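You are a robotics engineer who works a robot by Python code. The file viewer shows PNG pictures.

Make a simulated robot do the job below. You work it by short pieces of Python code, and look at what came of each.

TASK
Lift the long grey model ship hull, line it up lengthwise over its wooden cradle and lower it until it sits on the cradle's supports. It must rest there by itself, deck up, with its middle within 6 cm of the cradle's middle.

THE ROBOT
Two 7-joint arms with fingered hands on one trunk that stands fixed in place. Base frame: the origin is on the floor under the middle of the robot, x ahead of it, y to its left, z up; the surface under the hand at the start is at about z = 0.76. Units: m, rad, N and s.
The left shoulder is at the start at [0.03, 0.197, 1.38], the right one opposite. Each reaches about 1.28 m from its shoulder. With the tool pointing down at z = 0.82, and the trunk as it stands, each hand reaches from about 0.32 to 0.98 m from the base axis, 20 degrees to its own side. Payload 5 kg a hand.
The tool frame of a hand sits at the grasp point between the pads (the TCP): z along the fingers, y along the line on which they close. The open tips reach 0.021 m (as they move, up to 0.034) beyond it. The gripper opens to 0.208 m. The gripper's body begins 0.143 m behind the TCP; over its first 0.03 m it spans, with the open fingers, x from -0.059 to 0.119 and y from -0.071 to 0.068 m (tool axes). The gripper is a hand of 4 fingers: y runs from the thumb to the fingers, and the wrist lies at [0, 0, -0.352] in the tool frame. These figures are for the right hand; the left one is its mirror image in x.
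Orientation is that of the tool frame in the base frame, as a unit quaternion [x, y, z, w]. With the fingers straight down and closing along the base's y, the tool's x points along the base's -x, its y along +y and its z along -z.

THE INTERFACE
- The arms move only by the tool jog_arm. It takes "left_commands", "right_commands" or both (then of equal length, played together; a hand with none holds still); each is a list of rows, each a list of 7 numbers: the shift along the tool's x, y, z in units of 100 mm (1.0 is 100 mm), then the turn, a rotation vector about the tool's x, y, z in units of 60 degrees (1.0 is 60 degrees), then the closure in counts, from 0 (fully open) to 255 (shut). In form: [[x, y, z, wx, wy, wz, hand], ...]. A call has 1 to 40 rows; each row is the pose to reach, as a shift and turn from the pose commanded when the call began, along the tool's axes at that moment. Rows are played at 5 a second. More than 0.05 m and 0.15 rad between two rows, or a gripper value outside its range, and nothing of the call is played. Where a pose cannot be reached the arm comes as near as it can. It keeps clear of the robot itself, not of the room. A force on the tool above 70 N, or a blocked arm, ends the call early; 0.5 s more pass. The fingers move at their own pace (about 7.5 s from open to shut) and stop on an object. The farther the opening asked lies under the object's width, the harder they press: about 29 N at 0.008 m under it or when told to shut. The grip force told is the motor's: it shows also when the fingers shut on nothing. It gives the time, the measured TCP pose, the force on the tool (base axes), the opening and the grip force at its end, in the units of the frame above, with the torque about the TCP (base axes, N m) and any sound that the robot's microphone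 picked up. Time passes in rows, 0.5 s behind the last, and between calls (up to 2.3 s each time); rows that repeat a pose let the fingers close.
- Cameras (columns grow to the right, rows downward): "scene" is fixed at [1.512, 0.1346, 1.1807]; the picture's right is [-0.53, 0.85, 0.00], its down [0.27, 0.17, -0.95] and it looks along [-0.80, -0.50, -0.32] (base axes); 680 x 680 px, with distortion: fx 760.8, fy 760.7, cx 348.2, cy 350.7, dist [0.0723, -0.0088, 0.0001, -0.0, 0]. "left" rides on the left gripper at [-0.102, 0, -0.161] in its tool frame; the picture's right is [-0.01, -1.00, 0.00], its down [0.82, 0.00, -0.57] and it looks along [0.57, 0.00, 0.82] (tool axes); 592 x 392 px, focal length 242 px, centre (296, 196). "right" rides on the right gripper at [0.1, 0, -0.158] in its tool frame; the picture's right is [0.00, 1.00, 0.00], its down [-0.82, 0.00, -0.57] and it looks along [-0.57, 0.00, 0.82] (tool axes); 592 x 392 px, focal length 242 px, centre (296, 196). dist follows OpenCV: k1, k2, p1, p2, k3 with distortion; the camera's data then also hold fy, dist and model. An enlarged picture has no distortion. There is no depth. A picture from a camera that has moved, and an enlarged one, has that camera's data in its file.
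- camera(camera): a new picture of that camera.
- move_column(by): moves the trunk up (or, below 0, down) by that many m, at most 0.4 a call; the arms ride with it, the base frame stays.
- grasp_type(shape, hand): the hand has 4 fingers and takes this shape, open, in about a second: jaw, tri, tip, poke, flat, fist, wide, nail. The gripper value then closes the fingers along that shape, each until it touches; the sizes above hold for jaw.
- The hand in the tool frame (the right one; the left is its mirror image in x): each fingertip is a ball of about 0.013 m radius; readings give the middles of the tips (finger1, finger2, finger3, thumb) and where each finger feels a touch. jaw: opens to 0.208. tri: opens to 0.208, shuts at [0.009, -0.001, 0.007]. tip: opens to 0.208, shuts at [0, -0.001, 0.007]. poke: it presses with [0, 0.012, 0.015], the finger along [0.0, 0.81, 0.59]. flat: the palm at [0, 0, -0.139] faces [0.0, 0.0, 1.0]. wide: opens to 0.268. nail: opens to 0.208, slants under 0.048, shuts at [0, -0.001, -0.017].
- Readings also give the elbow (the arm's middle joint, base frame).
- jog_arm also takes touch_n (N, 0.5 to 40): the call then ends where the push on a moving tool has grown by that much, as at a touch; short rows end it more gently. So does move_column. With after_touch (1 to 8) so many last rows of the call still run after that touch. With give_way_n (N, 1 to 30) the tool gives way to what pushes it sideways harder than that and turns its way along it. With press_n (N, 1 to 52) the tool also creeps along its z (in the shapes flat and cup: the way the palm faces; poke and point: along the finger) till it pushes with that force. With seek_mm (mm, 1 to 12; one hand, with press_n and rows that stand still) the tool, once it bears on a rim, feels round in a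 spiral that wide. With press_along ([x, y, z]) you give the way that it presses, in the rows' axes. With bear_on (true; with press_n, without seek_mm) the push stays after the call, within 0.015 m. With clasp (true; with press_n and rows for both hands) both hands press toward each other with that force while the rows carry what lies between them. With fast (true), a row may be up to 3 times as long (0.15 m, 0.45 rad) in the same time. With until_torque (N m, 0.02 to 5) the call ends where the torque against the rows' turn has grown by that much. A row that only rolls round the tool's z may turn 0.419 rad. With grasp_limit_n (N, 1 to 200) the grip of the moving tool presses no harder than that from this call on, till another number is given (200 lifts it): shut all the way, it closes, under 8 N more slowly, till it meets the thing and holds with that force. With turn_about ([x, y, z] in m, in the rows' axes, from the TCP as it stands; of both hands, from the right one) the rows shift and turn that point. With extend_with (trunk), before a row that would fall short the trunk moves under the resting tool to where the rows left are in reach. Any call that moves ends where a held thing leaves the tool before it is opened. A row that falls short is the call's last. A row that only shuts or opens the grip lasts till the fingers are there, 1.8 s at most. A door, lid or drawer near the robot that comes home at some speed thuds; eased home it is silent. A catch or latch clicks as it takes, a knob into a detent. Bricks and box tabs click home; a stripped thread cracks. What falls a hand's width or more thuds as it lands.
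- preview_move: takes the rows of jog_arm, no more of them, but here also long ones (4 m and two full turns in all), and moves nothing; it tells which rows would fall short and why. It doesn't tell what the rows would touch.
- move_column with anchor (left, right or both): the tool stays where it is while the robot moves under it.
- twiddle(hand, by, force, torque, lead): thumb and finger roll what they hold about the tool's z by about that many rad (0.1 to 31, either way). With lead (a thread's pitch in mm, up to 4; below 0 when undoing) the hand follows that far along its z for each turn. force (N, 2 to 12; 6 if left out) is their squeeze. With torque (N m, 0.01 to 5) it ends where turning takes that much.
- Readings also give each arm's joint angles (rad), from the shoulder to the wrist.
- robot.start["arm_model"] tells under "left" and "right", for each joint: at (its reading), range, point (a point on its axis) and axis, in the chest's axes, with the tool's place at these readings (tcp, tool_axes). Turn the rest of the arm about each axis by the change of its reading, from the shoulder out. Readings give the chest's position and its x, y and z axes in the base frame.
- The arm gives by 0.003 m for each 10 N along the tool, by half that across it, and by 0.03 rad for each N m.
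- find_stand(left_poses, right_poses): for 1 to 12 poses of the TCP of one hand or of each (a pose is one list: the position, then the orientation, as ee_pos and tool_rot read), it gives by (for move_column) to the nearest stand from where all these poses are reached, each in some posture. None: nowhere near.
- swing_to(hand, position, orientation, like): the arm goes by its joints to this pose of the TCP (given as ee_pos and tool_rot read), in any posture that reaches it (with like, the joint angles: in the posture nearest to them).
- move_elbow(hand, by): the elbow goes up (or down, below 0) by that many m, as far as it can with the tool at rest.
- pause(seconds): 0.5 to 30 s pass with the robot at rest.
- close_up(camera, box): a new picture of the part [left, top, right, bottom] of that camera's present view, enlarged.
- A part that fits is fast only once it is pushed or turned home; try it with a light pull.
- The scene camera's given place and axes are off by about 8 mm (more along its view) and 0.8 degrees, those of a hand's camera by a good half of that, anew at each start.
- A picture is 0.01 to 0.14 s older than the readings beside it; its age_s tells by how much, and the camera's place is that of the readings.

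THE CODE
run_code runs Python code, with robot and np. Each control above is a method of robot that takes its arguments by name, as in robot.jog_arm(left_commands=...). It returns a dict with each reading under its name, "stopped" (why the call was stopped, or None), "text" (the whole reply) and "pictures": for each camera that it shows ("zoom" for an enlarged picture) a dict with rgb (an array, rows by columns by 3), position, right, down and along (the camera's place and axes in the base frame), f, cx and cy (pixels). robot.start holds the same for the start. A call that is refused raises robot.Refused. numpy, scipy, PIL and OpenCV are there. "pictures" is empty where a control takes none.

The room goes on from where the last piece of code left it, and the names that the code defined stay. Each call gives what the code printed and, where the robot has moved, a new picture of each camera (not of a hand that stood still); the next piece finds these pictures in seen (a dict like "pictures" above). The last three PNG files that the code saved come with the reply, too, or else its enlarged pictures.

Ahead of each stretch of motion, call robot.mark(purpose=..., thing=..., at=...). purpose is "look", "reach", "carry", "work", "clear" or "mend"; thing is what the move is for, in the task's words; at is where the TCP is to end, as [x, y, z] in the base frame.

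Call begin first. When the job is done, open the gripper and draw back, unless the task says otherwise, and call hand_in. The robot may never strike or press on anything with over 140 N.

Request:
begin()

```text
The code runs in /workdir/runs/start0.
time_s: 0.0
left_ee_pos: [0.7257, -0.0357, 0.9942]
left_tool_rot: [-0.001, 1.0, 0.0, 0.0]
left_wrist_force: [-0.1, 1.4, 0.0]
left_moment: [0.01, -0.03, 0.02]
left_finger_gap: 0.2078
left_grip_force: 0.1
left_shape: jaw
left_fingertips: [[-0.0369, 0.1169, 0.0084], [0.0004, 0.1164, 0.0079], [0.0365, 0.1164, 0.0079], [0.0001, -0.1202, 0.0058]]
left_joint angles: [-0.401, 1.004, -0.168, 1.513, -0.283, 0.754, 2.091]
left_elbow: [0.4271, 0.1261, 1.6414]
right_ee_pos: [0.5564, -0.6436, 0.98]
right_tool_rot: [0.0, 1.0, 0.001, -0.001]
right_wrist_force: [-0.5, 0.9, -0.2]
right_moment: [0.02, -0.01, -0.02]
right_finger_gap: 0.2079
right_grip_force: 0.0
right_shape: jaw
right_fingertips: [[0.0369, 0.1154, 0.0084], [-0.0002, 0.1152, 0.0099], [-0.0368, 0.1165, 0.0087], [0.0005, -0.1188, 0.006]]
right_joint angles: [0.553, 0.623, -0.194, 1.658, -0.251, 0.653, -2.086]
right_elbow: [0.2915, -0.4831, 1.6634]
trunk travel left (down, up): [-0.232, 0.258]
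chest position: [0.0063, -0.004, 1.378]
chest axes: [[1.0, 0.0002, -0.0041], [-0.0002, 1.0, 0.0023], [0.0041, -0.0023, 1.0]]
at 0 s; pictures: scene, right, left
```

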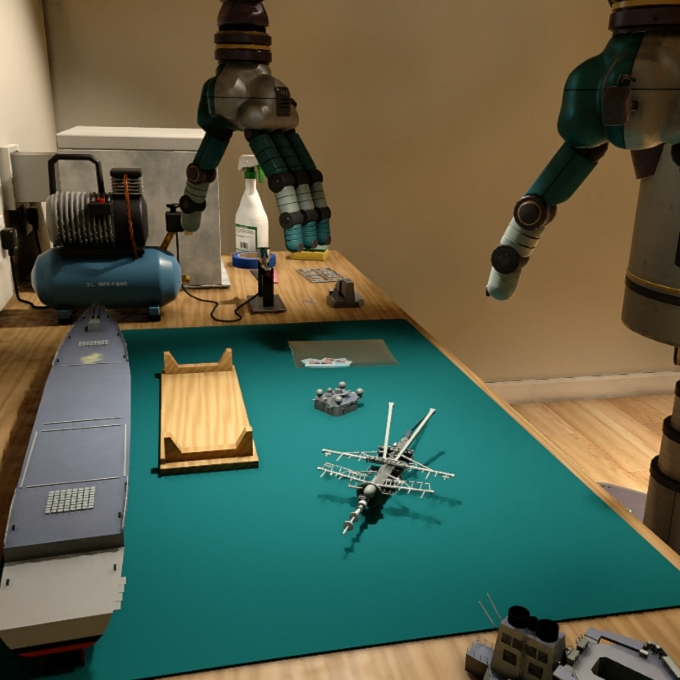

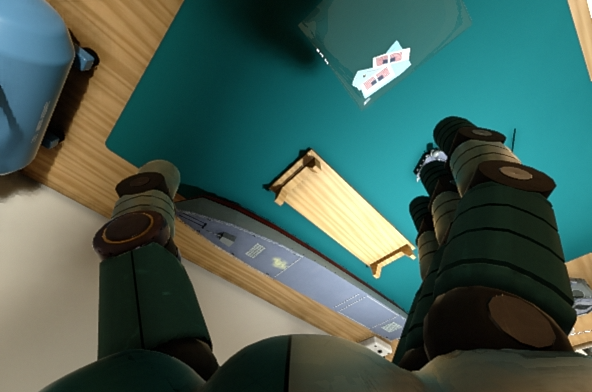

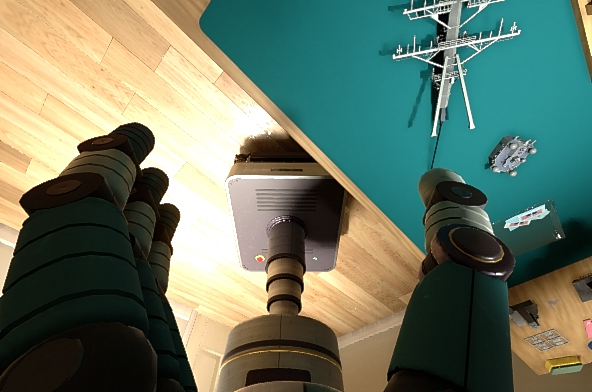

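```python
import numpy as np, cv2
from PIL import Image
S=robot.start
for k,v in S.items():
    if k not in('pictures','text'): print(k,v)
for c,p in S['pictures'].items():
    print(c,{k:(v if k!='rgb' else v.shape) for k,v in p.items()})
    Image.fromarray(p['rgb']).save(f'start_{c}.png')
z=robot.close_up(camera='scene',box=[0,280,300,680])
print({k:(v if k!='rgb' else v.shape) for k,v in z['pictures']['zoom'].items()})
Image.fromarray(z['pictures']['zoom']['rgb']).save('z1.png')
z2=robot.close_up(camera='right',box=[150,120,450,370])
Image.fromarray(z2['pictures']['zoom']['rgb']).save('z2.png')
print({k:(v if k!='rgb' else v.shape) for k,v in z2['pictures']['zoom'].items()})
z3=robot.close_up(camera='scene',box=[130,330,290,490])
Image.fromarray(z3['pictures']['zoom']['rgb']).save('z3.png')
```

```text
stopped None
time_s 0.0
left_ee_pos [0.7257, -0.0357, 0.9942]
left_tool_rot [-0.001, 1.0, 0.0, 0.0]
left_wrist_force [-0.1, 1.4, 0.0]
left_moment [0.01, -0.03, 0.02]
left_finger_gap 0.2078
left_grip_force 0.1
left_shape jaw
left_fingertips [[-0.0369, 0.1169, 0.0084], [0.0004, 0.1164, 0.0079], [0.0365, 0.1164, 0.0079], [0.0001, -0.1202, 0.0058]]
left_joint angles [-0.401, 1.004, -0.168, 1.513, -0.283, 0.754, 2.091]
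left_elbow [0.4271, 0.1261, 1.6414]
right_ee_pos [0.5564, -0.6436, 0.98]
right_tool_rot [0.0, 1.0, 0.001, -0.001]
right_wrist_force [-0.5, 0.9, -0.2]
right_moment [0.02, -0.01, -0.02]
right_finger_gap 0.2079
right_grip_force 0.0
right_shape jaw
right_fingertips [[0.0369, 0.1154, 0.0084], [-0.0002, 0.1152, 0.0099], [-0.0368, 0.1165, 0.0087], [0.0005, -0.1188, 0.006]]
right_joint angles [0.553, 0.623, -0.194, 1.658, -0.251, 0.653, -2.086]
right_elbow [0.2915, -0.4831, 1.6634]
trunk travel left (down, up) [-0.232, 0.258]
chest position [0.0063, -0.004, 1.378]
chest axes [[1.0, 0.0002, -0.0041], [-0.0002, 1.0, 0.0023], [0.0041, -0.0023, 1.0]]
arm_model {'left': {'at': [-0.40055, 1.00339, -0.16755, 1.51303, -0.28222, 0.75485, 2.09108], 'range': [[-2.25147, 2.25147], [-1.46608, 2.05949], [-2.56563, 2.56563], [0.03491, 2.56563], [-2.86234, 2.86234], [-2.00713, 2.00713], [-3.00197, 3.00197]], 'point': [[0.025, 0.1386, -0.1657], [0.0243, 0.2001, 0.0014], [0.1354, 0.1824, 0.0905], [0.4185, 0.1266, 0.2658], [0.5352, 0.0736, 0.1923], [0.7153, -0.0294, -0.0248], [0.7158, -0.0297, -0.0948]], 'axis': [[-0.0039, 0.3451, 0.9386], [0.3913, 0.8643, -0.3161], [-0.774, 0.1232, -0.6212], [0.3028, 0.9335, -0.1921], [-0.5999, 0.3433, 0.7227], [0.497, 0.8678, 0.0003], [-0.0074, 0.0038, 1.0]], 'slides': [False, False, False, False, False, False, False], 'tcp': [0.7179, -0.0308, -0.3769], 'tool_axes': [[-1.0, -0.0002, -0.0074], [-0.0002, 1.0, -0.0038], [0.0074, -0.0038, -1.0]]}, 'right': {'at': [0.55309, 0.62378, -0.19408, 1.65806, -0.2515, 0.65223, -2.08619], 'range': [[-2.25147, 2.25147], [-1.46608, 2.05949], [-2.56563, 2.56563], [0.03491, 2.56563], [-2.86234, 2.86234], [-2.00713, 2.00713], [-3.00197, 3.00197]], 'point': [[0.025, -0.133, -0.1651], [0.0243, -0.1937, 0.0023], [0.0952, -0.2748, 0.0971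], [0.2857, -0.4792, 0.2866], [0.3846, -0.5474, 0.2006], [0.5449, -0.638, -0.0365], [0.5454, -0.6383, -0.1065]], 'axis': [[0.0039, 0.3407, -0.9402], [0.5242, 0.8, 0.2921], [0.4943, -0.5651, 0.6606], [0.6481, 0.746, 0.1532], [0.5341, -0.3018, -0.7898], [0.4925, 0.8703, 0.0005], [0.0074, -0.0036, -1.0]], 'slides': [False, False, False, False, False, False, False], 'tcp': [0.5475, -0.6393, -0.3887], 'tool_axes': [[-1.0, -0.0004, -0.0074], [-0.0004, 1.0, -0.0036], [0.0074, -0.0036, -1.0]]}}
scene {'position': array([1.512 , 0.1346, 1.1807]), 'right': array([-0.5316,  0.847 ,  0.    ]), 'down': array([ 0.2675,  0.1679, -0.9488]), 'along': array([-0.8036, -0.5044, -0.3158]), 'f': 760.8, 'cx': 348.2, 'cy': 350.7, 'fy': 760.7, 'dist': array([ 0.0723, -0.0088,  0.0001, -0.    ,  0.    ]), 'model': 'radial', 'age_s': 0.02, 'rgb': (680, 680, 3)}
right {'position': array([ 0.458 , -0.6427,  1.137 ]), 'right': array([0.005, 1.   , 0.001]), 'down': array([ 0.8209, -0.0046,  0.571 ]), 'along': array([ 0.571 , -0.002 , -0.8209]), 'f': 242.3, 'cx': 296.0, 'cy': 196.0, 'age_s': 0.032, 'rgb': (392, 592, 3)}
left {'position': array([ 0.8268, -0.0361,  1.1538]), 'right': array([ 0.0056, -1.    , -0.0013]), 'down': array([-0.8203, -0.0053,  0.5719]), 'along': array([-0.5719, -0.002 , -0.8203]), 'f': 242.3, 'cx': 296.0, 'cy': 196.0, 'age_s': 0.045, 'rgb': (392, 592, 3)}
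{'position': array([1.512 , 0.1346, 1.1807]), 'right': array([-0.5316,  0.847 ,  0.    ]), 'down': array([ 0.2675,  0.1679, -0.9488]), 'along': array([-0.8036, -0.5044, -0.3158]), 'f': 1307.6, 'cx': 597.0, 'cy': 121.3, 'age_s': 0.02, 'rgb': (680, 680, 3)}
{'position': array([ 0.458 , -0.6427,  1.137 ]), 'right': array([0.005, 1.   , 0.001]), 'down': array([ 0.8209, -0.0046,  0.571 ]), 'along': array([ 0.571 , -0.002 , -0.8209]), 'f': 380.0, 'cx': 289.7, 'cy': 119.2, 'age_s': 0.032, 'rgb': (392, 592, 3)}
at 0 s; pictures: z1.png, z2.png, z3.png
```

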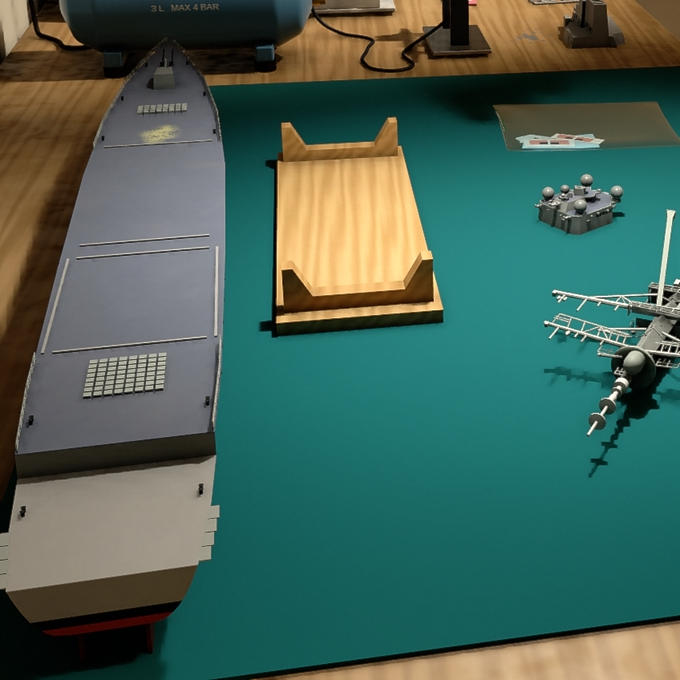

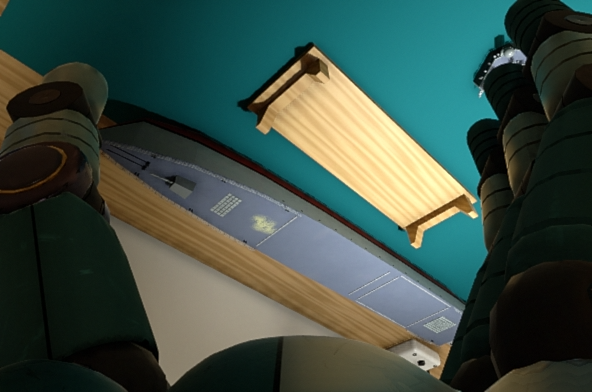

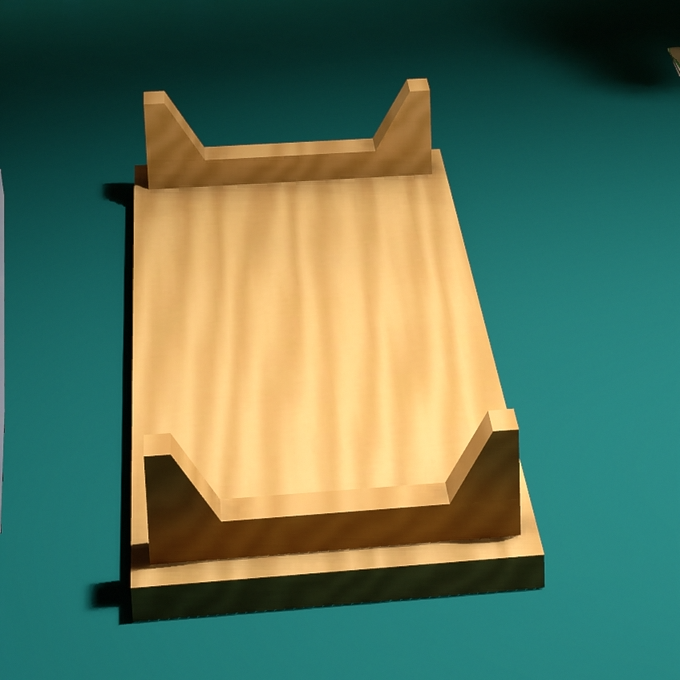

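```python
Z={}
def zoom(name,cam,box,scale=1):
    z=robot.close_up(camera=cam,box=box)['pictures']['zoom']
    Z[name]=z
    im=Image.fromarray(z['rgb'])
    if scale!=1: im=im.resize((im.width*scale,im.height*scale),Image.LANCZOS)
    im.save(name+'.png')
    print(name,z['f'],z['cx'],z['cy'])
    return z
Z['s_all']=z['pictures']['zoom'];Z['r_all']=z2['pictures']['zoom'];Z['s_cr']=z3['pictures']['zoom']
def ray(p,u,v):
    x=(u-p['cx'])/p['f'];y=(v-p['cy'])/p.get('fy',p['f'])
    if 'dist' in p:
        K=np.array([[p['f'],0,p['cx']],[0,p['fy'],p['cy']],[0,0,1]])
        x,y=cv2.undistortPoints(np.array([[[u,v]]],float),K,np.array(p['dist']))[0,0]
    d=np.array(p['along'])+x*np.array(p['right'])+y*np.array(p['down'])
    return np.array(p['position']),d/np.linalg.norm(d)
def onz(p,u,v,zz):
    o,d=ray(p,u,v);return o+d*(zz-o[2])/d[2]
def tri(*obs):
    A=np.zeros((3,3));b=np.zeros(3);R=[ray(*o) for o in obs]
    for o,d in R:
        M=np.eye(3)-np.outer(d,d);A+=M;b+=M@o
    X=np.linalg.solve(A,b)
    return X,[round(float(np.linalg.norm(np.cross(X-o,d))),4) for o,d in R]
def proj(p,X):
    X=np.atleast_2d(X)-np.array(p['position'])
    x=X@p['right']/(X@p['along']);y=X@p['down']/(X@p['along'])
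    if 'dist' in p:
        r2=x*x+y*y;k=p['dist'];s=1+k[0]*r2+k[1]*r2*r2;x=x*s;y=y*s
    return np.c_[p['cx']+p['f']*x,p['cy']+p.get('fy',p['f'])*y]
np.set_printoptions(precision=4,suppress=True)
zoom('r_cr','right',[250,140,430,290],2)
zoom('r_bow','right',[165,180,315,290],2)
zoom('r_mid','right',[280,240,430,350],2)
```

```text
r_cr 633.3 181.0 146.3
r_bow 863.6 495.6 57.0
r_mid 863.6 85.7 -156.8
at 0 s; pictures: r_cr.png, r_bow.png, r_mid.png
```

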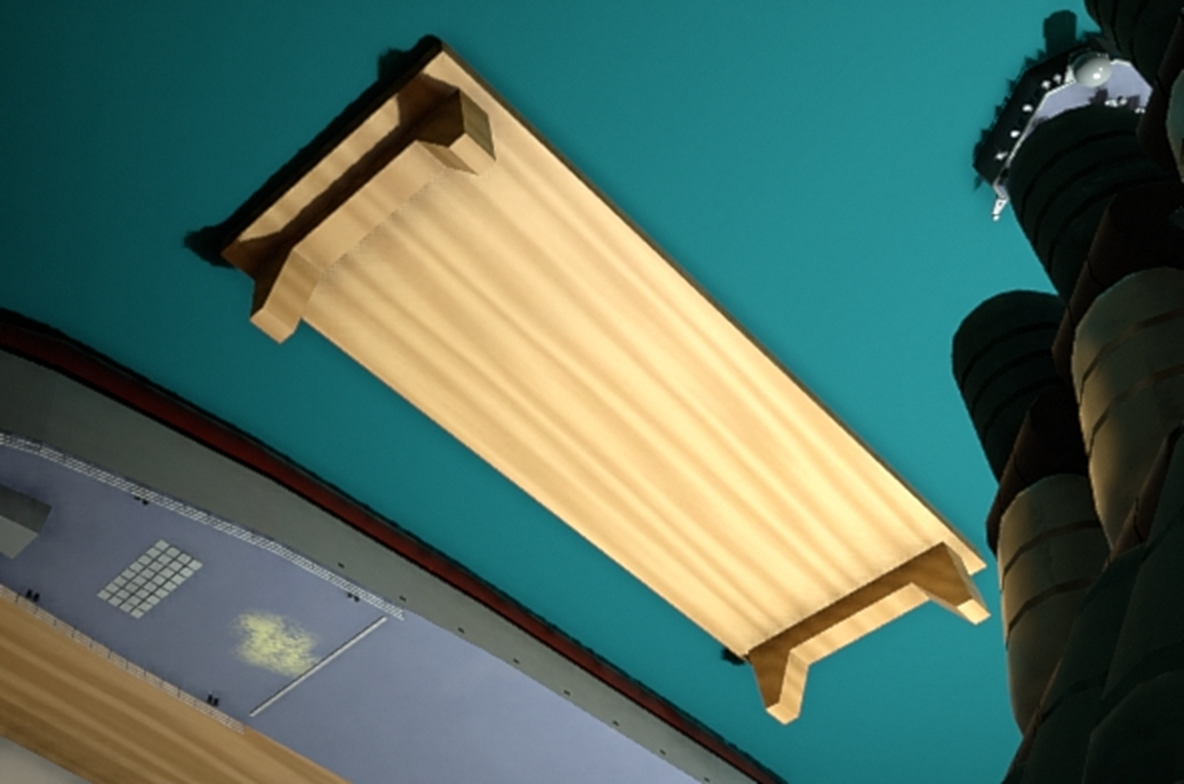

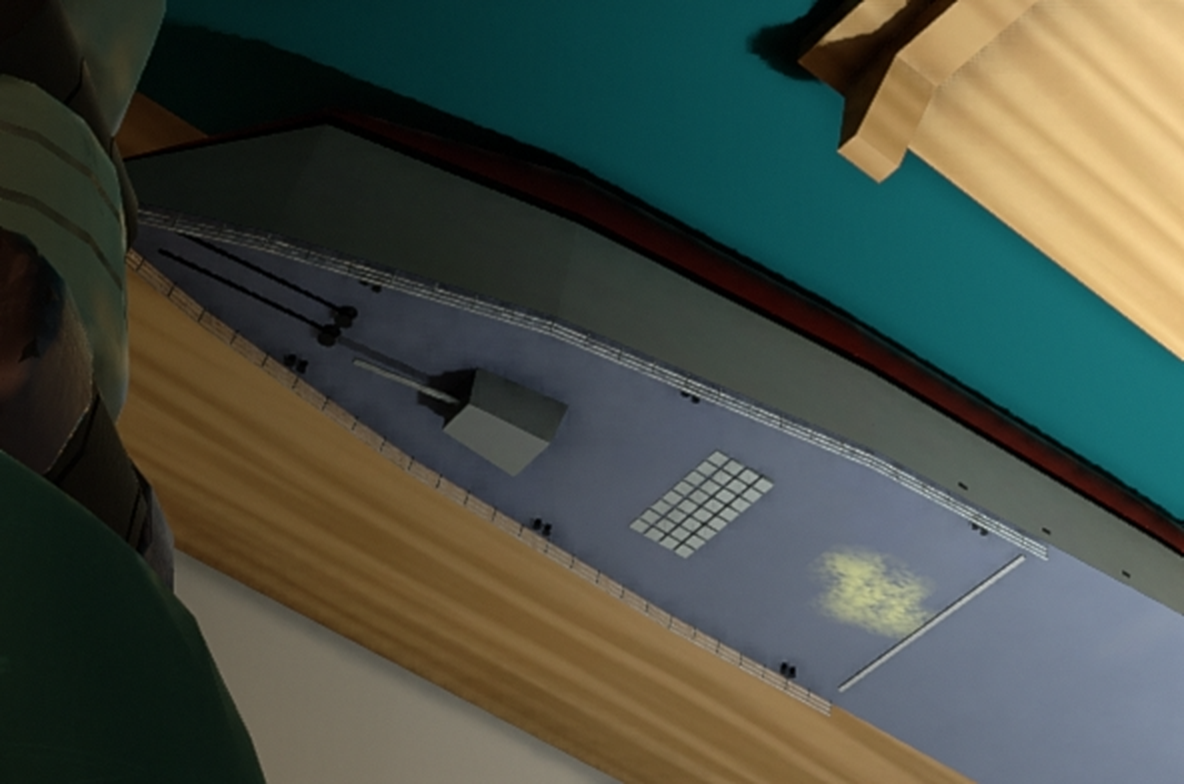

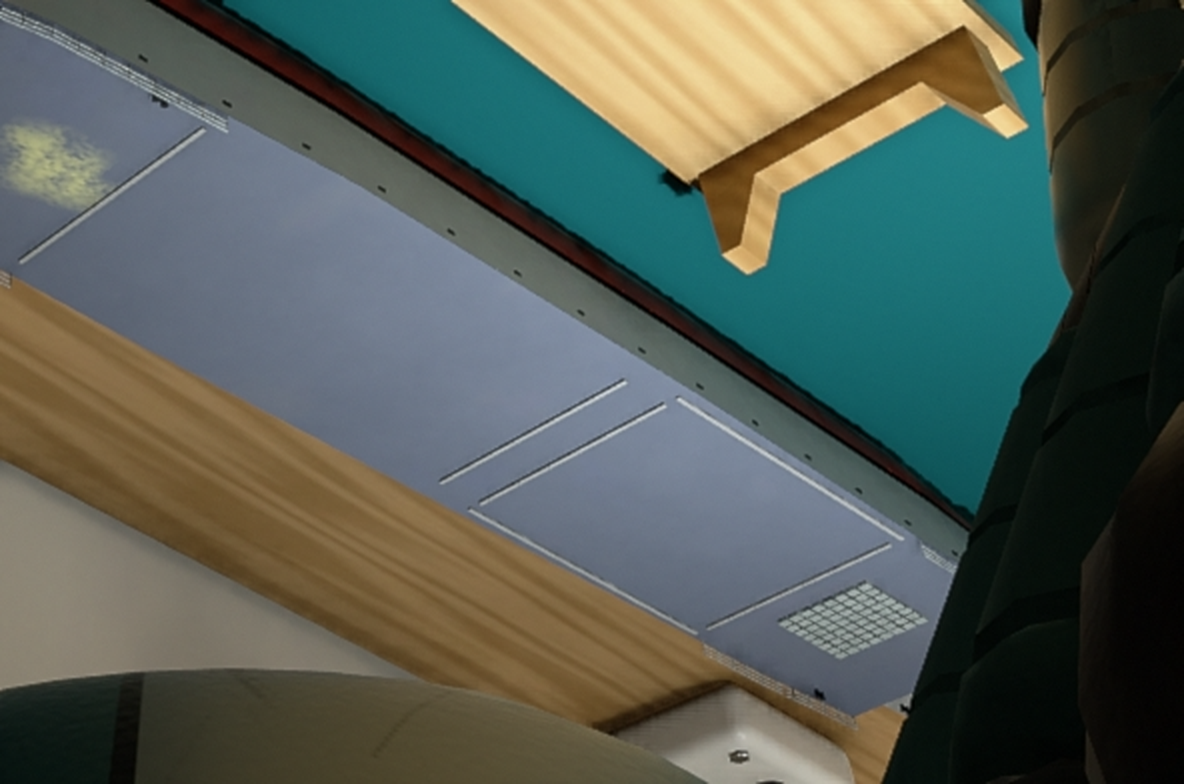

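```python
zoom('s_bow','scene',[30,290,150,410])
zoom('s_mid','scene',[0,395,150,545])
zoom('s_stern','scene',[0,520,160,680])
```

```text
s_bow 4333.9 1796.8 343.8
s_mid 3475.2 1572.3 -199.6
s_stern 3285.3 1478.4 -718.7
at 0 s; pictures: s_bow.png, s_mid.png, s_stern.png
```

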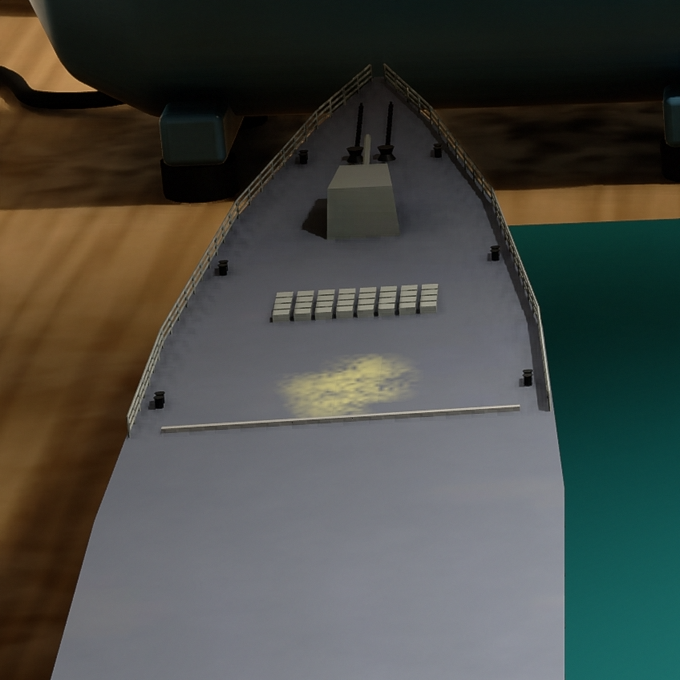

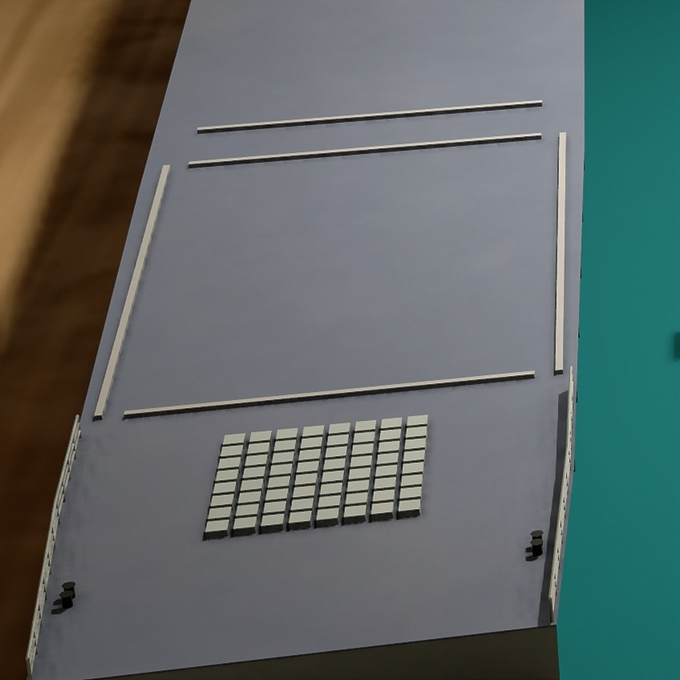

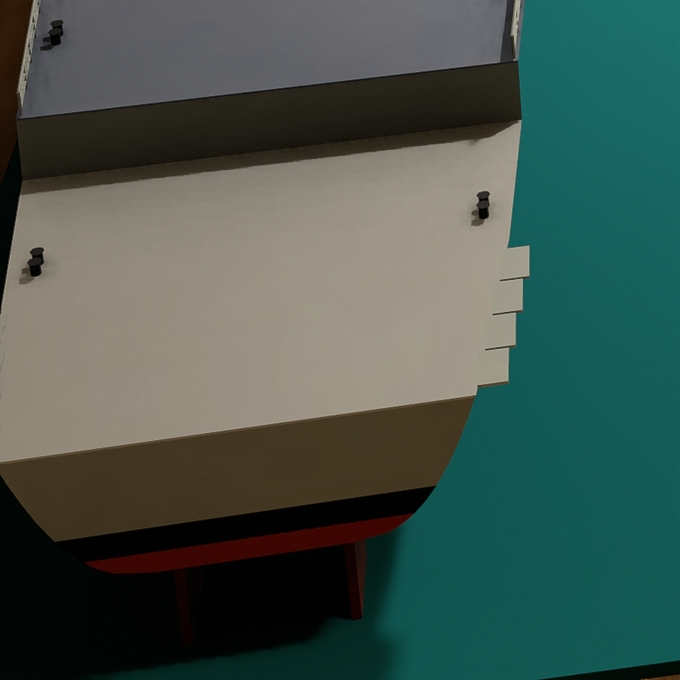

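```python
C={
'fwdR':(('s_bow',520,407),('r_bow',1024,558)),'fwdL':(('s_bow',161,429),('r_bow',839,690)),
'm1R':(('s_mid',542,102),('r_mid',626,382)),'m1L':(('s_mid',197,129),('r_mid',440,483)),
'm2R':(('s_mid',541,135),('r_mid',665,406)),'m2L':(('s_mid',189,163),('r_mid',481,504)),
'aftR':(('s_mid',534,373),('r_mid',890,546)),'aftL':(('s_mid',124,413),('r_mid',708,629)),
'sRf':(('s_mid',563,132),('r_mid',678,399)),'sRr':(('s_mid',559,372),('r_mid',903,540)),
'sLf':(('s_mid',166,166),('r_mid',470,511)),'sLr':(('s_mid',98,416),('r_mid',697,633)),
'vFR':(('s_mid',428,416),('r_mid',866,582)),'vFL':(('s_mid',224,435),('r_mid',780,623)),
'vRR':(('s_mid',421,511),('r_mid',927,622)),'vRL':(('s_mid',205,533),('r_mid',841,659)),
'capR':(('s_bow',387,149),('r_bow',346,316)),'capL':(('s_bow',355,151),('r_bow',329,336)),
'chR':(('s_bow',391,103),('r_bow',180,236)),'chL':(('s_bow',361,104),('r_bow',160,251)),
'pFR':(('s_cr',418,85),('r_cr',472,154)),'pFL':(('s_cr',155,98),('r_cr',274,323)),
'pNR':(('s_cr',503,420),('r_cr',973,611)),'pNL':(('s_cr',158,445),('r_cr',783,711)),
'bFR':(('s_cr',440,149),('r_cr',443,51)),'bFL':(('s_cr',135,166),('r_cr',222,253)),'bNR':(('s_cr',544,555),('r_cr',986,567)),
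}
P={}
for k,(a,b) in C.items():
    X,e=tri((Z[a[0]],a[1],a[2]),(Z[b[0]],b[1]/2,b[2]/2));P[k]=X
    print(k,X,e)
for n,u,v in [('bNL bottom',131,620),('bNR bottom',544,587)]:
    print(n,onz(Z['s_cr'],u,v,0.763))
```

```text
fwdR [ 0.8316 -0.6441  0.8279] [0.0132, 0.0132]
fwdL [ 0.8925 -0.6981  0.8276] [0.0151, 0.0151]
m1R [ 0.955  -0.511   0.8226] [0.013, 0.013]
m1L [ 1.0167 -0.5642  0.8227] [0.015, 0.015]
m2R [ 0.9686 -0.4965  0.8221] [0.0129, 0.0129]
m2L [ 1.0303 -0.5492  0.8224] [0.0151, 0.0151]
aftR [ 1.0539 -0.4047  0.8205] [0.0126, 0.0126]
aftL [ 1.1161 -0.4572  0.8211] [0.0149, 0.0149]
sRf [ 0.9644 -0.4931  0.8223] [0.0129, 0.0129]
sRr [ 1.0502 -0.401   0.8203] [0.0125, 0.0125]
sLf [ 1.0346 -0.5524  0.8224] [0.015, 0.015]
sLr [ 1.1198 -0.4605  0.8209] [0.0151, 0.0151]
vFR [ 1.0798 -0.4073  0.8204] [0.0133, 0.0133]
vFL [ 1.1104 -0.4322  0.8212] [0.0147, 0.0147]
vRR [ 1.1068 -0.3786  0.8203] [0.0126, 0.0126]
vRL [ 1.1371 -0.4038  0.8207] [0.0143, 0.0143]
capR [ 0.733  -0.8033  0.8423] [0.0147, 0.0147]
capL [ 0.7395 -0.8088  0.8423] [0.0149, 0.0149]
chR [ 0.7061 -0.8333  0.8451] [0.0142, 0.0142]
chL [ 0.7112 -0.8396  0.8447] [0.0146, 0.0146]
pFR [ 0.6471 -0.6177  0.8029] [0.0097, 0.0097]
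pFL [ 0.7137 -0.6819  0.8021] [0.0125, 0.0125]
pNR [ 0.8545 -0.4095  0.7986] [0.0091, 0.0091]
pNL [ 0.9225 -0.4734  0.7986] [0.0122, 0.0122]
bFR [ 0.6278 -0.6254  0.771 ] [0.0097, 0.0097]
bFL [ 0.7068 -0.7018  0.7701] [0.0128, 0.0128]
bNR [ 0.8642 -0.3886  0.7661] [0.009, 0.009]
bNL bottom [ 0.9545 -0.4718  0.763 ]
bNR bottom [ 0.8791 -0.3884  0.763 ]
at 0 s; pictures: none, as the robot has not moved
```

```python
zoom('s_rh','scene',[165,130,345,290])
zoom('s_lh','scene',[460,190,580,310])
zoom('s_misc','scene',[270,320,490,560])
```

```text
s_rh 2887.3 692.0 871.0
s_lh 4327.9 -631.4 910.1
s_misc 2165.4 249.8 87.4
at 0 s; pictures: s_rh.png, s_lh.png, s_misc.png
```

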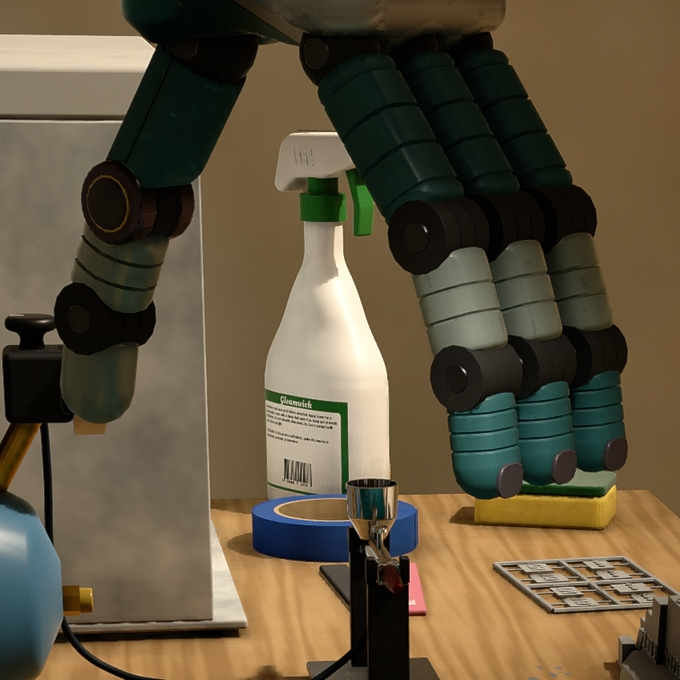

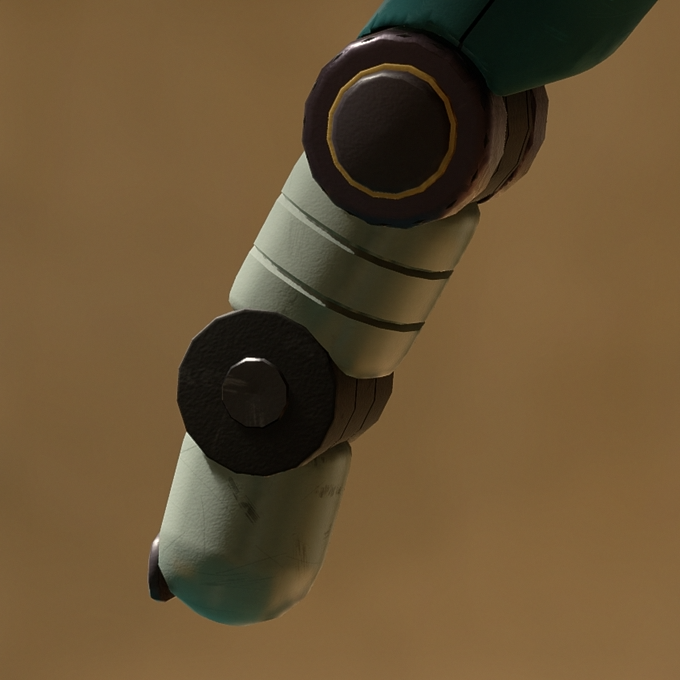

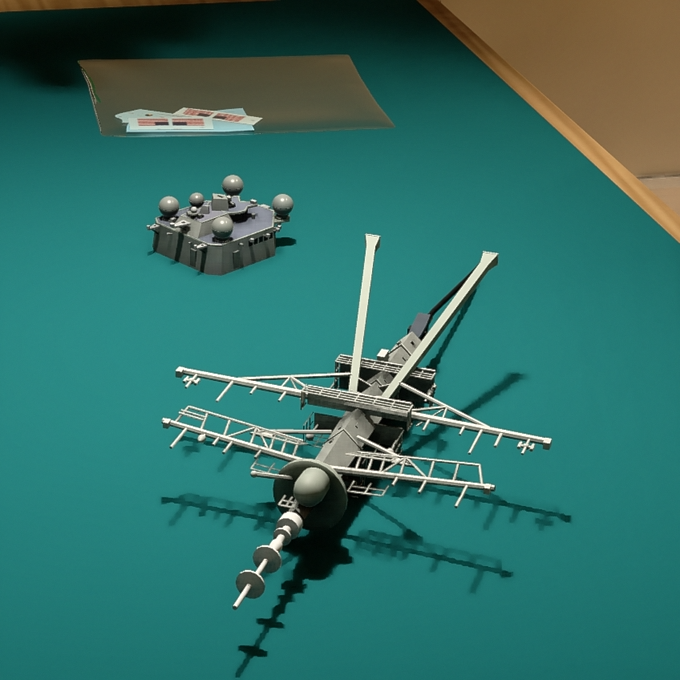

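```python
zoom('l_mast','left',[370,0,592,190],2)
zoom('l_dec','left',[440,130,592,290],2)
zoom('r_dec','right',[280,0,500,130],2)
```

```text
l_mast 500.0 -18.7 404.4
l_dec 593.8 -133.2 161.7
r_dec 652.1 43.1 527.4
at 0 s; pictures: l_mast.png, l_dec.png, r_dec.png
```

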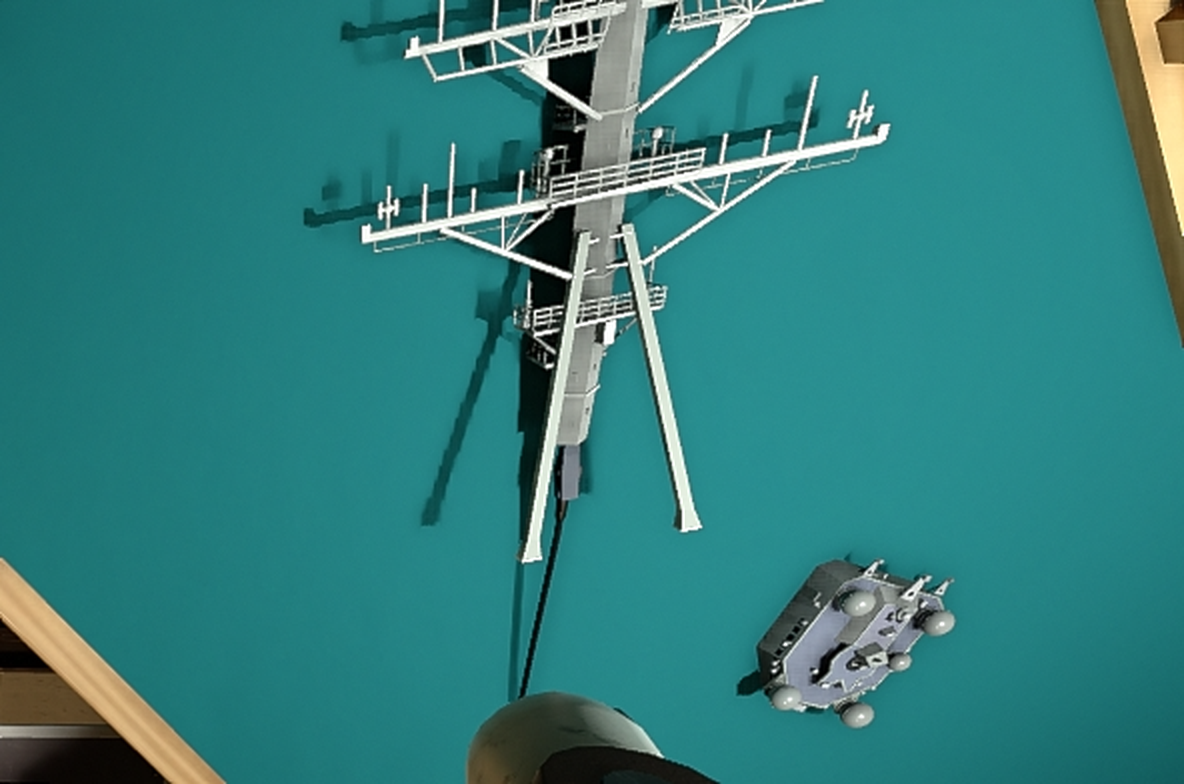

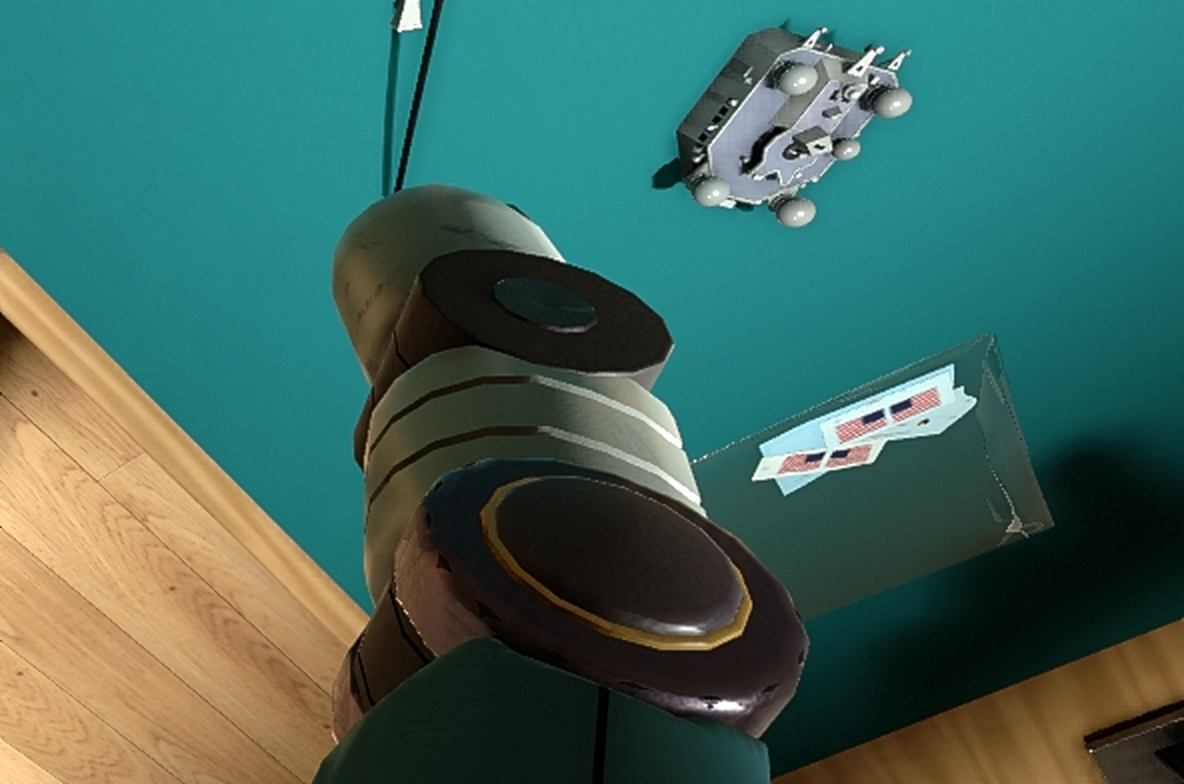

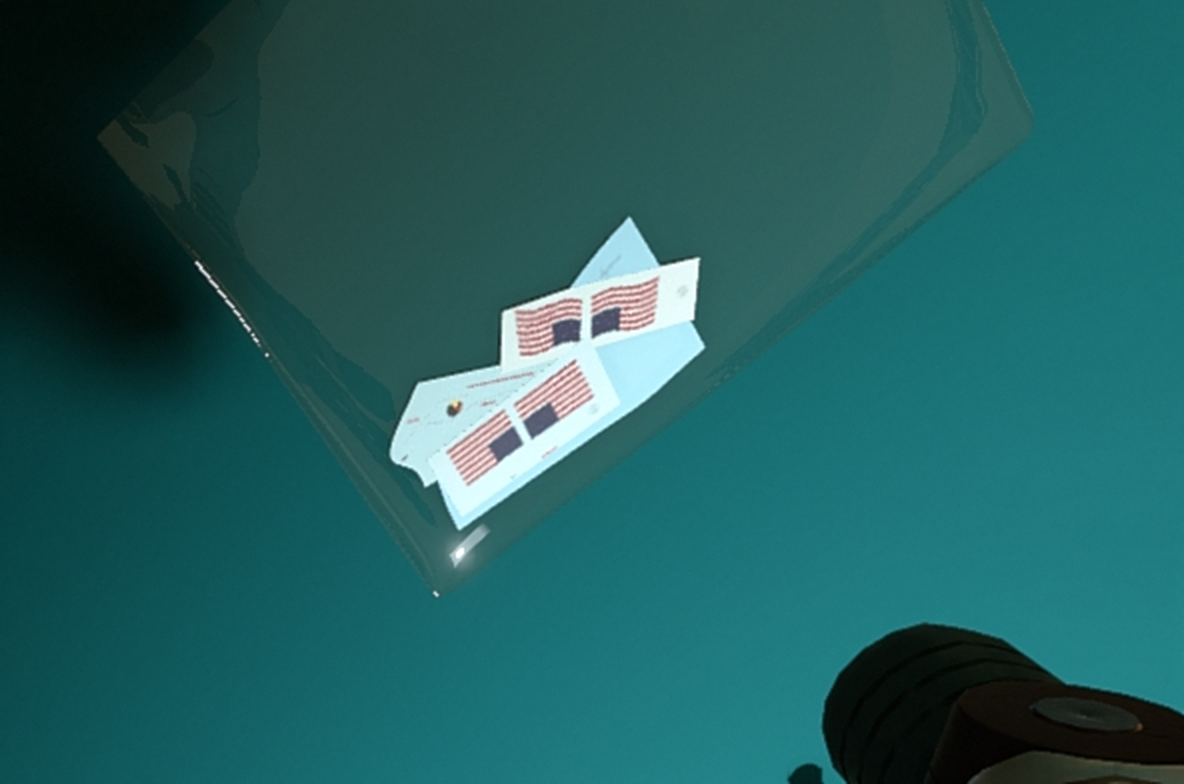

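```python
from scipy.spatial.transform import Rotation as Rot
from scipy.optimize import least_squares
def pose(r,h): return np.array(r[h+'_ee_pos']),Rot.from_quat(r[h+'_tool_rot']).as_matrix()
META={}
for n in Z: META[n]={'s':('scene',None),'r':('right',pose(S,'right')[1]),'l':('left',pose(S,'left')[1])}[n[0]]
OBS={k:[(a[0],a[1],a[2]),(b[0],b[1]/2,b[2]/2)] for k,(a,b) in C.items()}
def add(k,*o):
    OBS.setdefault(k,[])
    for n,u,v in o: OBS[k].append((n,u,v) if n[0]=='s' else (n,u/2,v/2))
add('y1',('s_misc',179,372),('l_mast',884,132));add('y2',('s_misc',547,443),('l_mast',366,234))
add('g1',('s_misc',373,236),('l_mast',689,529));add('g2',('s_misc',491,253),('l_mast',530,560));add('y3',('s_misc',491,488),('l_mast',412,48))
for i,(a,b) in enumerate([((222,226),(858,603)),((169,206),(937,622)),((197,199),(899,662)),((233,184),(857,715)),((283,204),(786,698))]): add(f'ball{i}',('s_misc',*a),('l_mast',*b))
add('bag1',('s_misc',78,61),('r_dec',97,136),('l_dec',1054,526));add('bag2',('s_misc',102,136),('r_dec',437,596),('l_dec',994,333));add('bag3',('s_misc',395,127),('r_dec',1037,130))
add('d1',('r_dec',699,258),('l_dec',752,481),('s_misc',262,118));add('d2',('r_dec',629,217),('l_dec',785,495),('s_misc',242,108))
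add('d3',('r_dec',459,529),('l_dec',953,365),('s_misc',126,131));add('d4',('r_dec',705,346),('l_dec',758,447),('s_misc',254,130))
def tipw(r,h,i):
    p,R=pose(r,h);return p+R@np.array(r[h+'_fingertips'][i])
KN=[(tipw(S,'right',3),'s_rh',96,389),(tipw(S,'right',2),'s_rh',487,466),(tipw(S,'right',1),'s_rh',545,453),(tipw(S,'right',0),'s_rh',598,443),(tipw(S,'left',3),'s_lh',238,547)]
for X,n,u,v in KN: print(proj(Z[n],X),u,v)
CAL={'scene':np.zeros(6),'right':np.zeros(6),'left':np.zeros(6)}
def corr(p,cam,Rt,cal=None):
    c=(cal or CAL)[cam];Rt=np.eye(3) if Rt is None else Rt
    dR=Rot.from_rotvec(Rt@c[3:]).as_matrix();q=dict(p)
    q['position']=np.array(p['position'])+Rt@c[:3]
    for k in('right','down','along'): q[k]=dR@np.array(p[k])
    return q
def CZ(n,cal=None): return corr(Z[n],*META[n],cal)
LEVEL=[['pFR','pFL','pNR','pNL'],['bFR','bFL','bNR'],['bag1','bag2','bag3']]
def BA():
    global CAL,P
    keys=[k for k in OBS if len(OBS[k])>1]
    x0=np.r_[CAL['scene'],CAL['right'],CAL['left'],np.concatenate([tri(*[(CZ(n),u,v) for n,u,v in OBS[k]])[0] for k in keys])]
    def f(x):
        cal={'scene':x[:6],'right':x[6:12],'left':x[12:18]};cz={n:CZ(n,cal) for n in META}
        pts=dict(zip(keys,x[18:].reshape(-1,3)));r=[]
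        for k in keys:
            for n,u,v in OBS[k]:
                d=np.linalg.norm(pts[k]-cz[n]['position'])
                r+=list((proj(cz[n],pts[k])[0]-[u,v])/1.3)
        for X,n,u,v in KN:
            d=np.linalg.norm(X-cz[n]['position']);r+=list((proj(cz[n],X)[0]-[u,v])/cz[n]['f']*d/0.0012)
        for g in LEVEL:
            zz=np.array([pts[k][2] for k in g]);r+=list((zz-zz.mean())/0.0007)
        r+=list(x[:3]/0.008)+list(x[3:6]/0.012)
        for o in(6,12): r+=list(x[o:o+3]/0.004)+list(x[o+3:o+6]/0.007)
        return np.array(r)
    s=least_squares(f,x0,x_scale=0.01)
    CAL={'scene':s.x[:6],'right':s.x[6:12],'left':s.x[12:18]};P=dict(zip(keys,s.x[18:].reshape(-1,3)))
    print(CAL,'rms',np.sqrt(np.mean(s.fun**2)),'max',np.abs(s.fun).max())
    return s
s=BA()
for k in P: print(k,P[k])
for X,n,u,v in KN: print(proj(CZ(n),X),u,v)
```

```text
[[127.4378 399.5062]] 96 389
[[509.3494 469.3002]] 487 466
[[559.4634 457.6767]] 545 453
[[610.6336 440.3162]] 598 443
[[255.1542 514.8782]] 238 547
{'scene': array([-0.0203, -0.0095, -0.007 ,  0.0172,  0.0146,  0.0006]), 'right': array([ 0.0028, -0.0001, -0.014 ,  0.0046, -0.0084,  0.0027]), 'left': array([-0.0042, -0.0006, -0.0007,  0.0022,  0.0002, -0.0098])} rms 0.5136794792963673 max 3.4894395192234287
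fwdR [ 0.8298 -0.6376  0.8332]
fwdL [ 0.8881 -0.6921  0.8332]
m1R [ 0.9542 -0.5032  0.83  ]
m1L [ 1.0125 -0.5575  0.83  ]
m2R [ 0.9677 -0.4886  0.8298]
m2L [ 1.0261 -0.5425  0.83  ]
aftR [ 1.0529 -0.3965  0.83  ]
aftL [ 1.1114 -0.4504  0.8301]
sRf [ 0.9638 -0.4852  0.83  ]
sRr [ 1.0495 -0.3928  0.8298]
sLf [ 1.0301 -0.5457  0.8299]
sLr [ 1.1149 -0.4539  0.8299]
vFR [ 1.0778 -0.3996  0.83  ]
vFL [ 1.1067 -0.4254  0.8307]
vRR [ 1.1044 -0.3706  0.8303]
vRL [ 1.133  -0.3969  0.8306]
capR [ 0.729  -0.7987  0.8465]
capL [ 0.7353 -0.8041  0.8464]
chR [ 0.7017 -0.8289  0.8488]
chL [ 0.7067 -0.8352  0.8485]
pFR [ 0.6469 -0.6115  0.8064]
pFL [ 0.7123 -0.6763  0.8064]
pNR [ 0.858  -0.4003  0.8066]
pNL [ 0.9233 -0.4653  0.8065]
bFR [ 0.6268 -0.6194  0.7747]
bFL [ 0.7046 -0.6962  0.7745]
bNR [ 0.8665 -0.3799  0.7749]
y1 [ 0.8302 -0.3143  0.791 ]
y2 [ 0.8011 -0.1653  0.7907]
g1 [ 0.7172 -0.2885  0.8183]
g2 [ 0.7056 -0.2373  0.8187]
y3 [ 0.848  -0.1661  0.7925]
ball0 [ 0.6778 -0.3917  0.7861]
ball1 [ 0.6702 -0.4275  0.7858]
ball2 [ 0.652  -0.4231  0.7848]
ball3 [ 0.6281 -0.4172  0.7866]
ball4 [ 0.6355 -0.3834  0.786 ]
bag1 [ 0.4563 -0.6413  0.7666]
bag2 [ 0.5649 -0.5441  0.7678]
bag3 [ 0.4566 -0.4169  0.7678]
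d1 [ 0.4825 -0.49    0.7663]
d2 [ 0.4736 -0.5095  0.7659]
d3 [ 0.5471 -0.5402  0.7664]
d4 [ 0.5021 -0.4831  0.7659]
[[101.6018 388.1692]] 96 389
[[488.1378 467.0408]] 487 466
[[539.8209 456.5321]] 545 453
[[592.6165 440.1978]] 598 443
[[244.2644 539.2887]] 238 547
at 0 s; pictures: none, as the robot has not moved
```

```python
def frames():
    global H0,Hu,Hn,C0,Cu,Cn
    mids=np.array([(P[a]+P[b])/2 for a,b in[('chR','chL'),('capR','capL'),('fwdR','fwdL'),('m1R','m1L'),('m2R','m2L'),('aftR','aftL'),('vRR','vRL')]])[:,:2]
    c=mids.mean(0);u=np.linalg.svd(mids-c)[2][0];u*=np.sign(u[0])
    Hu=np.r_[u,0];Hn=np.array([u[1],-u[0],0]);H0=np.r_[c+u*((mids[2]-c)@u),0]
    C0=np.mean([P[k] for k in('pFR','pFL','pNR','pNL')],0);C0[2]=0
    Cu=P['pNR']+P['pNL']-P['pFR']-P['pFL'];Cu[2]=0;Cu/=np.linalg.norm(Cu);Cn=np.array([Cu[1],-Cu[0],0])
    print('H',H0,np.degrees(np.arctan2(Hu[1],Hu[0])),'C',C0,np.degrees(np.arctan2(Cu[1],Cu[0])))
frames()
def hl(X): return np.array([(X-H0)@Hu,(X-H0)@Hn,X[2]])
def cl(X): return np.array([(X-C0)@Cu,(X-C0)@Cn,X[2]])
def onplane(p,u,v,X0,n):
    o,d=ray(p,u,v);return o+d*((X0-o)@n)/(d@n)
print('bow',hl(onz(CZ('s_bow'),378,77,0.851)),hl(onplane(CZ('s_bow'),378,77,H0,Hn)))
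for n,u,v,zz in[('s_bow',552,412,.832),('s_bow',128,437,.832),('s_bow',564,486,.829),('s_bow',95,521,.829),('s_bow',564,670,.829),('s_bow',53,670,.829),('s_mid',583,100,.829),('s_mid',164,100,.829),('s_mid',577,370,.829),('s_mid',82,420,.829),('s_stern',518,61,.829),('s_stern',18,118,.829)]:
    print('edge',hl(onz(CZ(n),u,v,zz)))
X=onz(CZ('s_stern'),518,61,.829)
a=onplane(CZ('s_stern'),521,120,X,Hu);b=onplane(CZ('s_stern'),22,179,X,Hu);print('step',hl(a),hl(b))
a2=onz(CZ('s_stern'),475,396,a[2]);print('stern',hl(a2),hl(onz(CZ('s_stern'),0,461,a[2])))
for u,v in[(460,440),(436,486),(415,513),(395,530),(365,540),(55,541),(85,563),(115,574),(357,619),(188,641)]:
    print(' transom',hl(onplane(CZ('s_stern'),u,v,a2,Hu)))
for k in('pFR','pFL','pNR','pNL','bFR','bFL','bNR'): print(k,cl(P[k]),hl(P[k]))
X=onz(CZ('s_cr'),519,429,0.8065);print(cl(X))
for u,v in[(519,429),(492,431),(448,503),(221,521),(171,455),(144,457),(150,563),(520,534)]:
    print(' notch near',cl(onplane(CZ('s_cr'),u,v,X,Cu)))
X=onz(CZ('s_cr'),430,90,0.8065);print(cl(X))
for u,v in[(430,90),(409,92),(376,150),(205,160),(164,103),(144,105),(148,189),(432,174)]:
    print(' notch far',cl(onplane(CZ('s_cr'),u,v,X,Cu)))
```

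```text
H [ 0.8589 -0.6647  0.    ] 47.22520873876571 C [ 0.7851 -0.5384  0.    ] 45.00874391723797
bow [-0.2484  0.0002  0.851 ] [-0.2456 -0.      0.8517]
edge [ 0.0017 -0.047   0.832 ]
edge [0.0006 0.0472 0.832 ]
edge [ 0.0456 -0.0495  0.829 ]
edge [0.048  0.0503 0.829 ]
edge [ 0.1567 -0.0496  0.829 ]
edge [0.1355 0.0501 0.829 ]
edge [ 0.1816 -0.0494  0.829 ]
edge [0.1604 0.0499 0.829 ]
edge [ 0.3274 -0.0483  0.829 ]
edge [0.3279 0.048  0.829 ]
edge [ 0.4282 -0.0448  0.829 ]
edge [0.4278 0.0446 0.829 ]
step [ 0.4282 -0.0445  0.816 ] [0.4282 0.0452 0.8163]
stern [ 0.5131 -0.0376  0.816 ] [0.5126 0.0372 0.816 ]
 transom [ 0.5131 -0.0345  0.8076]
 transom [ 0.5131 -0.03    0.7991]
 transom [ 0.5131 -0.0262  0.7943]
 transom [ 0.5131 -0.0227  0.7914]
 transom [ 0.5131 -0.0178  0.7903]
 transom [0.5131 0.0305 0.7993]
 transom [0.5131 0.0264 0.7941]
 transom [0.5131 0.022  0.791 ]
 transom [ 0.5131 -0.0152  0.7744]
 transom [0.5131 0.012  0.7753]
pFR [-0.1494 -0.046   0.8064] [-0.1049 -0.1917  0.8064]
pFL [-0.149   0.046   0.8064] [-0.108  -0.0997  0.8064]
pNR [ 0.1491 -0.0461  0.8066] [ 0.1935 -0.1802  0.8066]
pNL [0.1493 0.0461 0.8065] [ 0.1902 -0.0881  0.8065]
bFR [-0.1692 -0.0547  0.7747] [-0.1243 -0.2011  0.7747]
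bFL [-0.1686  0.0547  0.7745] [-0.1278 -0.0918  0.7745]
bNR [ 0.1696 -0.0545  0.7749] [ 0.2143 -0.1879  0.7749]
[ 0.1556 -0.0498  0.8065]
 notch near [ 0.1556 -0.0498  0.8065]
 notch near [ 0.1556 -0.0424  0.8065]
 notch near [ 0.1556 -0.03    0.786 ]
 notch near [0.1556 0.0307 0.7858]
 notch near [0.1556 0.0429 0.8062]
 notch near [0.1556 0.0499 0.8062]
 notch near [0.1556 0.0499 0.775 ]
 notch near [ 0.1556 -0.0495  0.7749]
[-0.1427 -0.0497  0.8065]
 notch far [-0.1427 -0.0497  0.8065]
 notch far [-0.1427 -0.0422  0.8061]
 notch far [-0.1427 -0.0299  0.7848]
 notch far [-0.1427  0.0301  0.7845]
 notch far [-0.1427  0.0431  0.8065]
 notch far [-0.1427  0.05    0.8061]
 notch far [-0.1427  0.0502  0.7747]
 notch far [-0.1427 -0.0496  0.7746]
at 0 s; pictures: none, as the robot has not moved
```

```python
ez=np.array([0,0,1.])
def Rg(a,b,rev=False,u=None,n=None):
    u=Hu if u is None else u;n=Hn if n is None else n
    R0=np.c_[-u,-n,-ez] if not rev else np.c_[u,n,-ez]
    # a: fingers lean to +u (about n), b: fingers lean to +n (about u)
    Ra=Rot.from_rotvec(np.radians(a)*np.cross(-ez,u)).as_matrix()
    Rb=Rot.from_rotvec(np.radians(b)*np.cross(-ez,n)).as_matrix()
    return Rb@Ra@R0
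def q(R): return Rot.from_matrix(R).as_quat()
print(np.linalg.det(Rg(0,0)))
for rev in(False,True):
  for a in(0,10,20):
    out=[]
    for b in(0,4,6,8,10,12,14,16,18,22):
        G=H0+Hu*0.135+ez*0.812
        try:
            r=robot.find_stand(right_poses=[list(G)+list(q(Rg(a,b,rev))),list(G+ez*0.07)+list(q(Rg(a,b,rev)))])
            out.append((b,r.get('by')))
        except robot.Refused as e: out.append((b,str(e)[:30]))
    print(rev,a,out)
print(r['text'])
```

```text
1.0
False 0 [(0, None), (4, None), (6, None), (8, None), (10, None), (12, None), (14, None), (16, None), (18, None), (22, -0.2)]
False 10 [(0, None), (4, None), (6, None), (8, None), (10, None), (12, None), (14, None), (16, None), (18, -0.2), (22, -0.2)]
False 20 [(0, None), (4, None), (6, None), (8, None), (10, None), (12, None), (14, None), (16, -0.2), (18, -0.2), (22, -0.2)]
True 0 [(0, None), (4, None), (6, None), (8, None), (10, None), (12, None), (14, None), (16, None), (18, None), (22, -0.2)]
True 10 [(0, None), (4, None), (6, None), (8, None), (10, None), (12, None), (14, None), (16, None), (18, -0.2), (22, -0.2)]
True 20 [(0, None), (4, None), (6, None), (8, None), (10, None), (12, None), (14, None), (16, -0.2), (18, -0.2), (22, -0.2)]
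by: -0.2
at 0 s; pictures: scene
```

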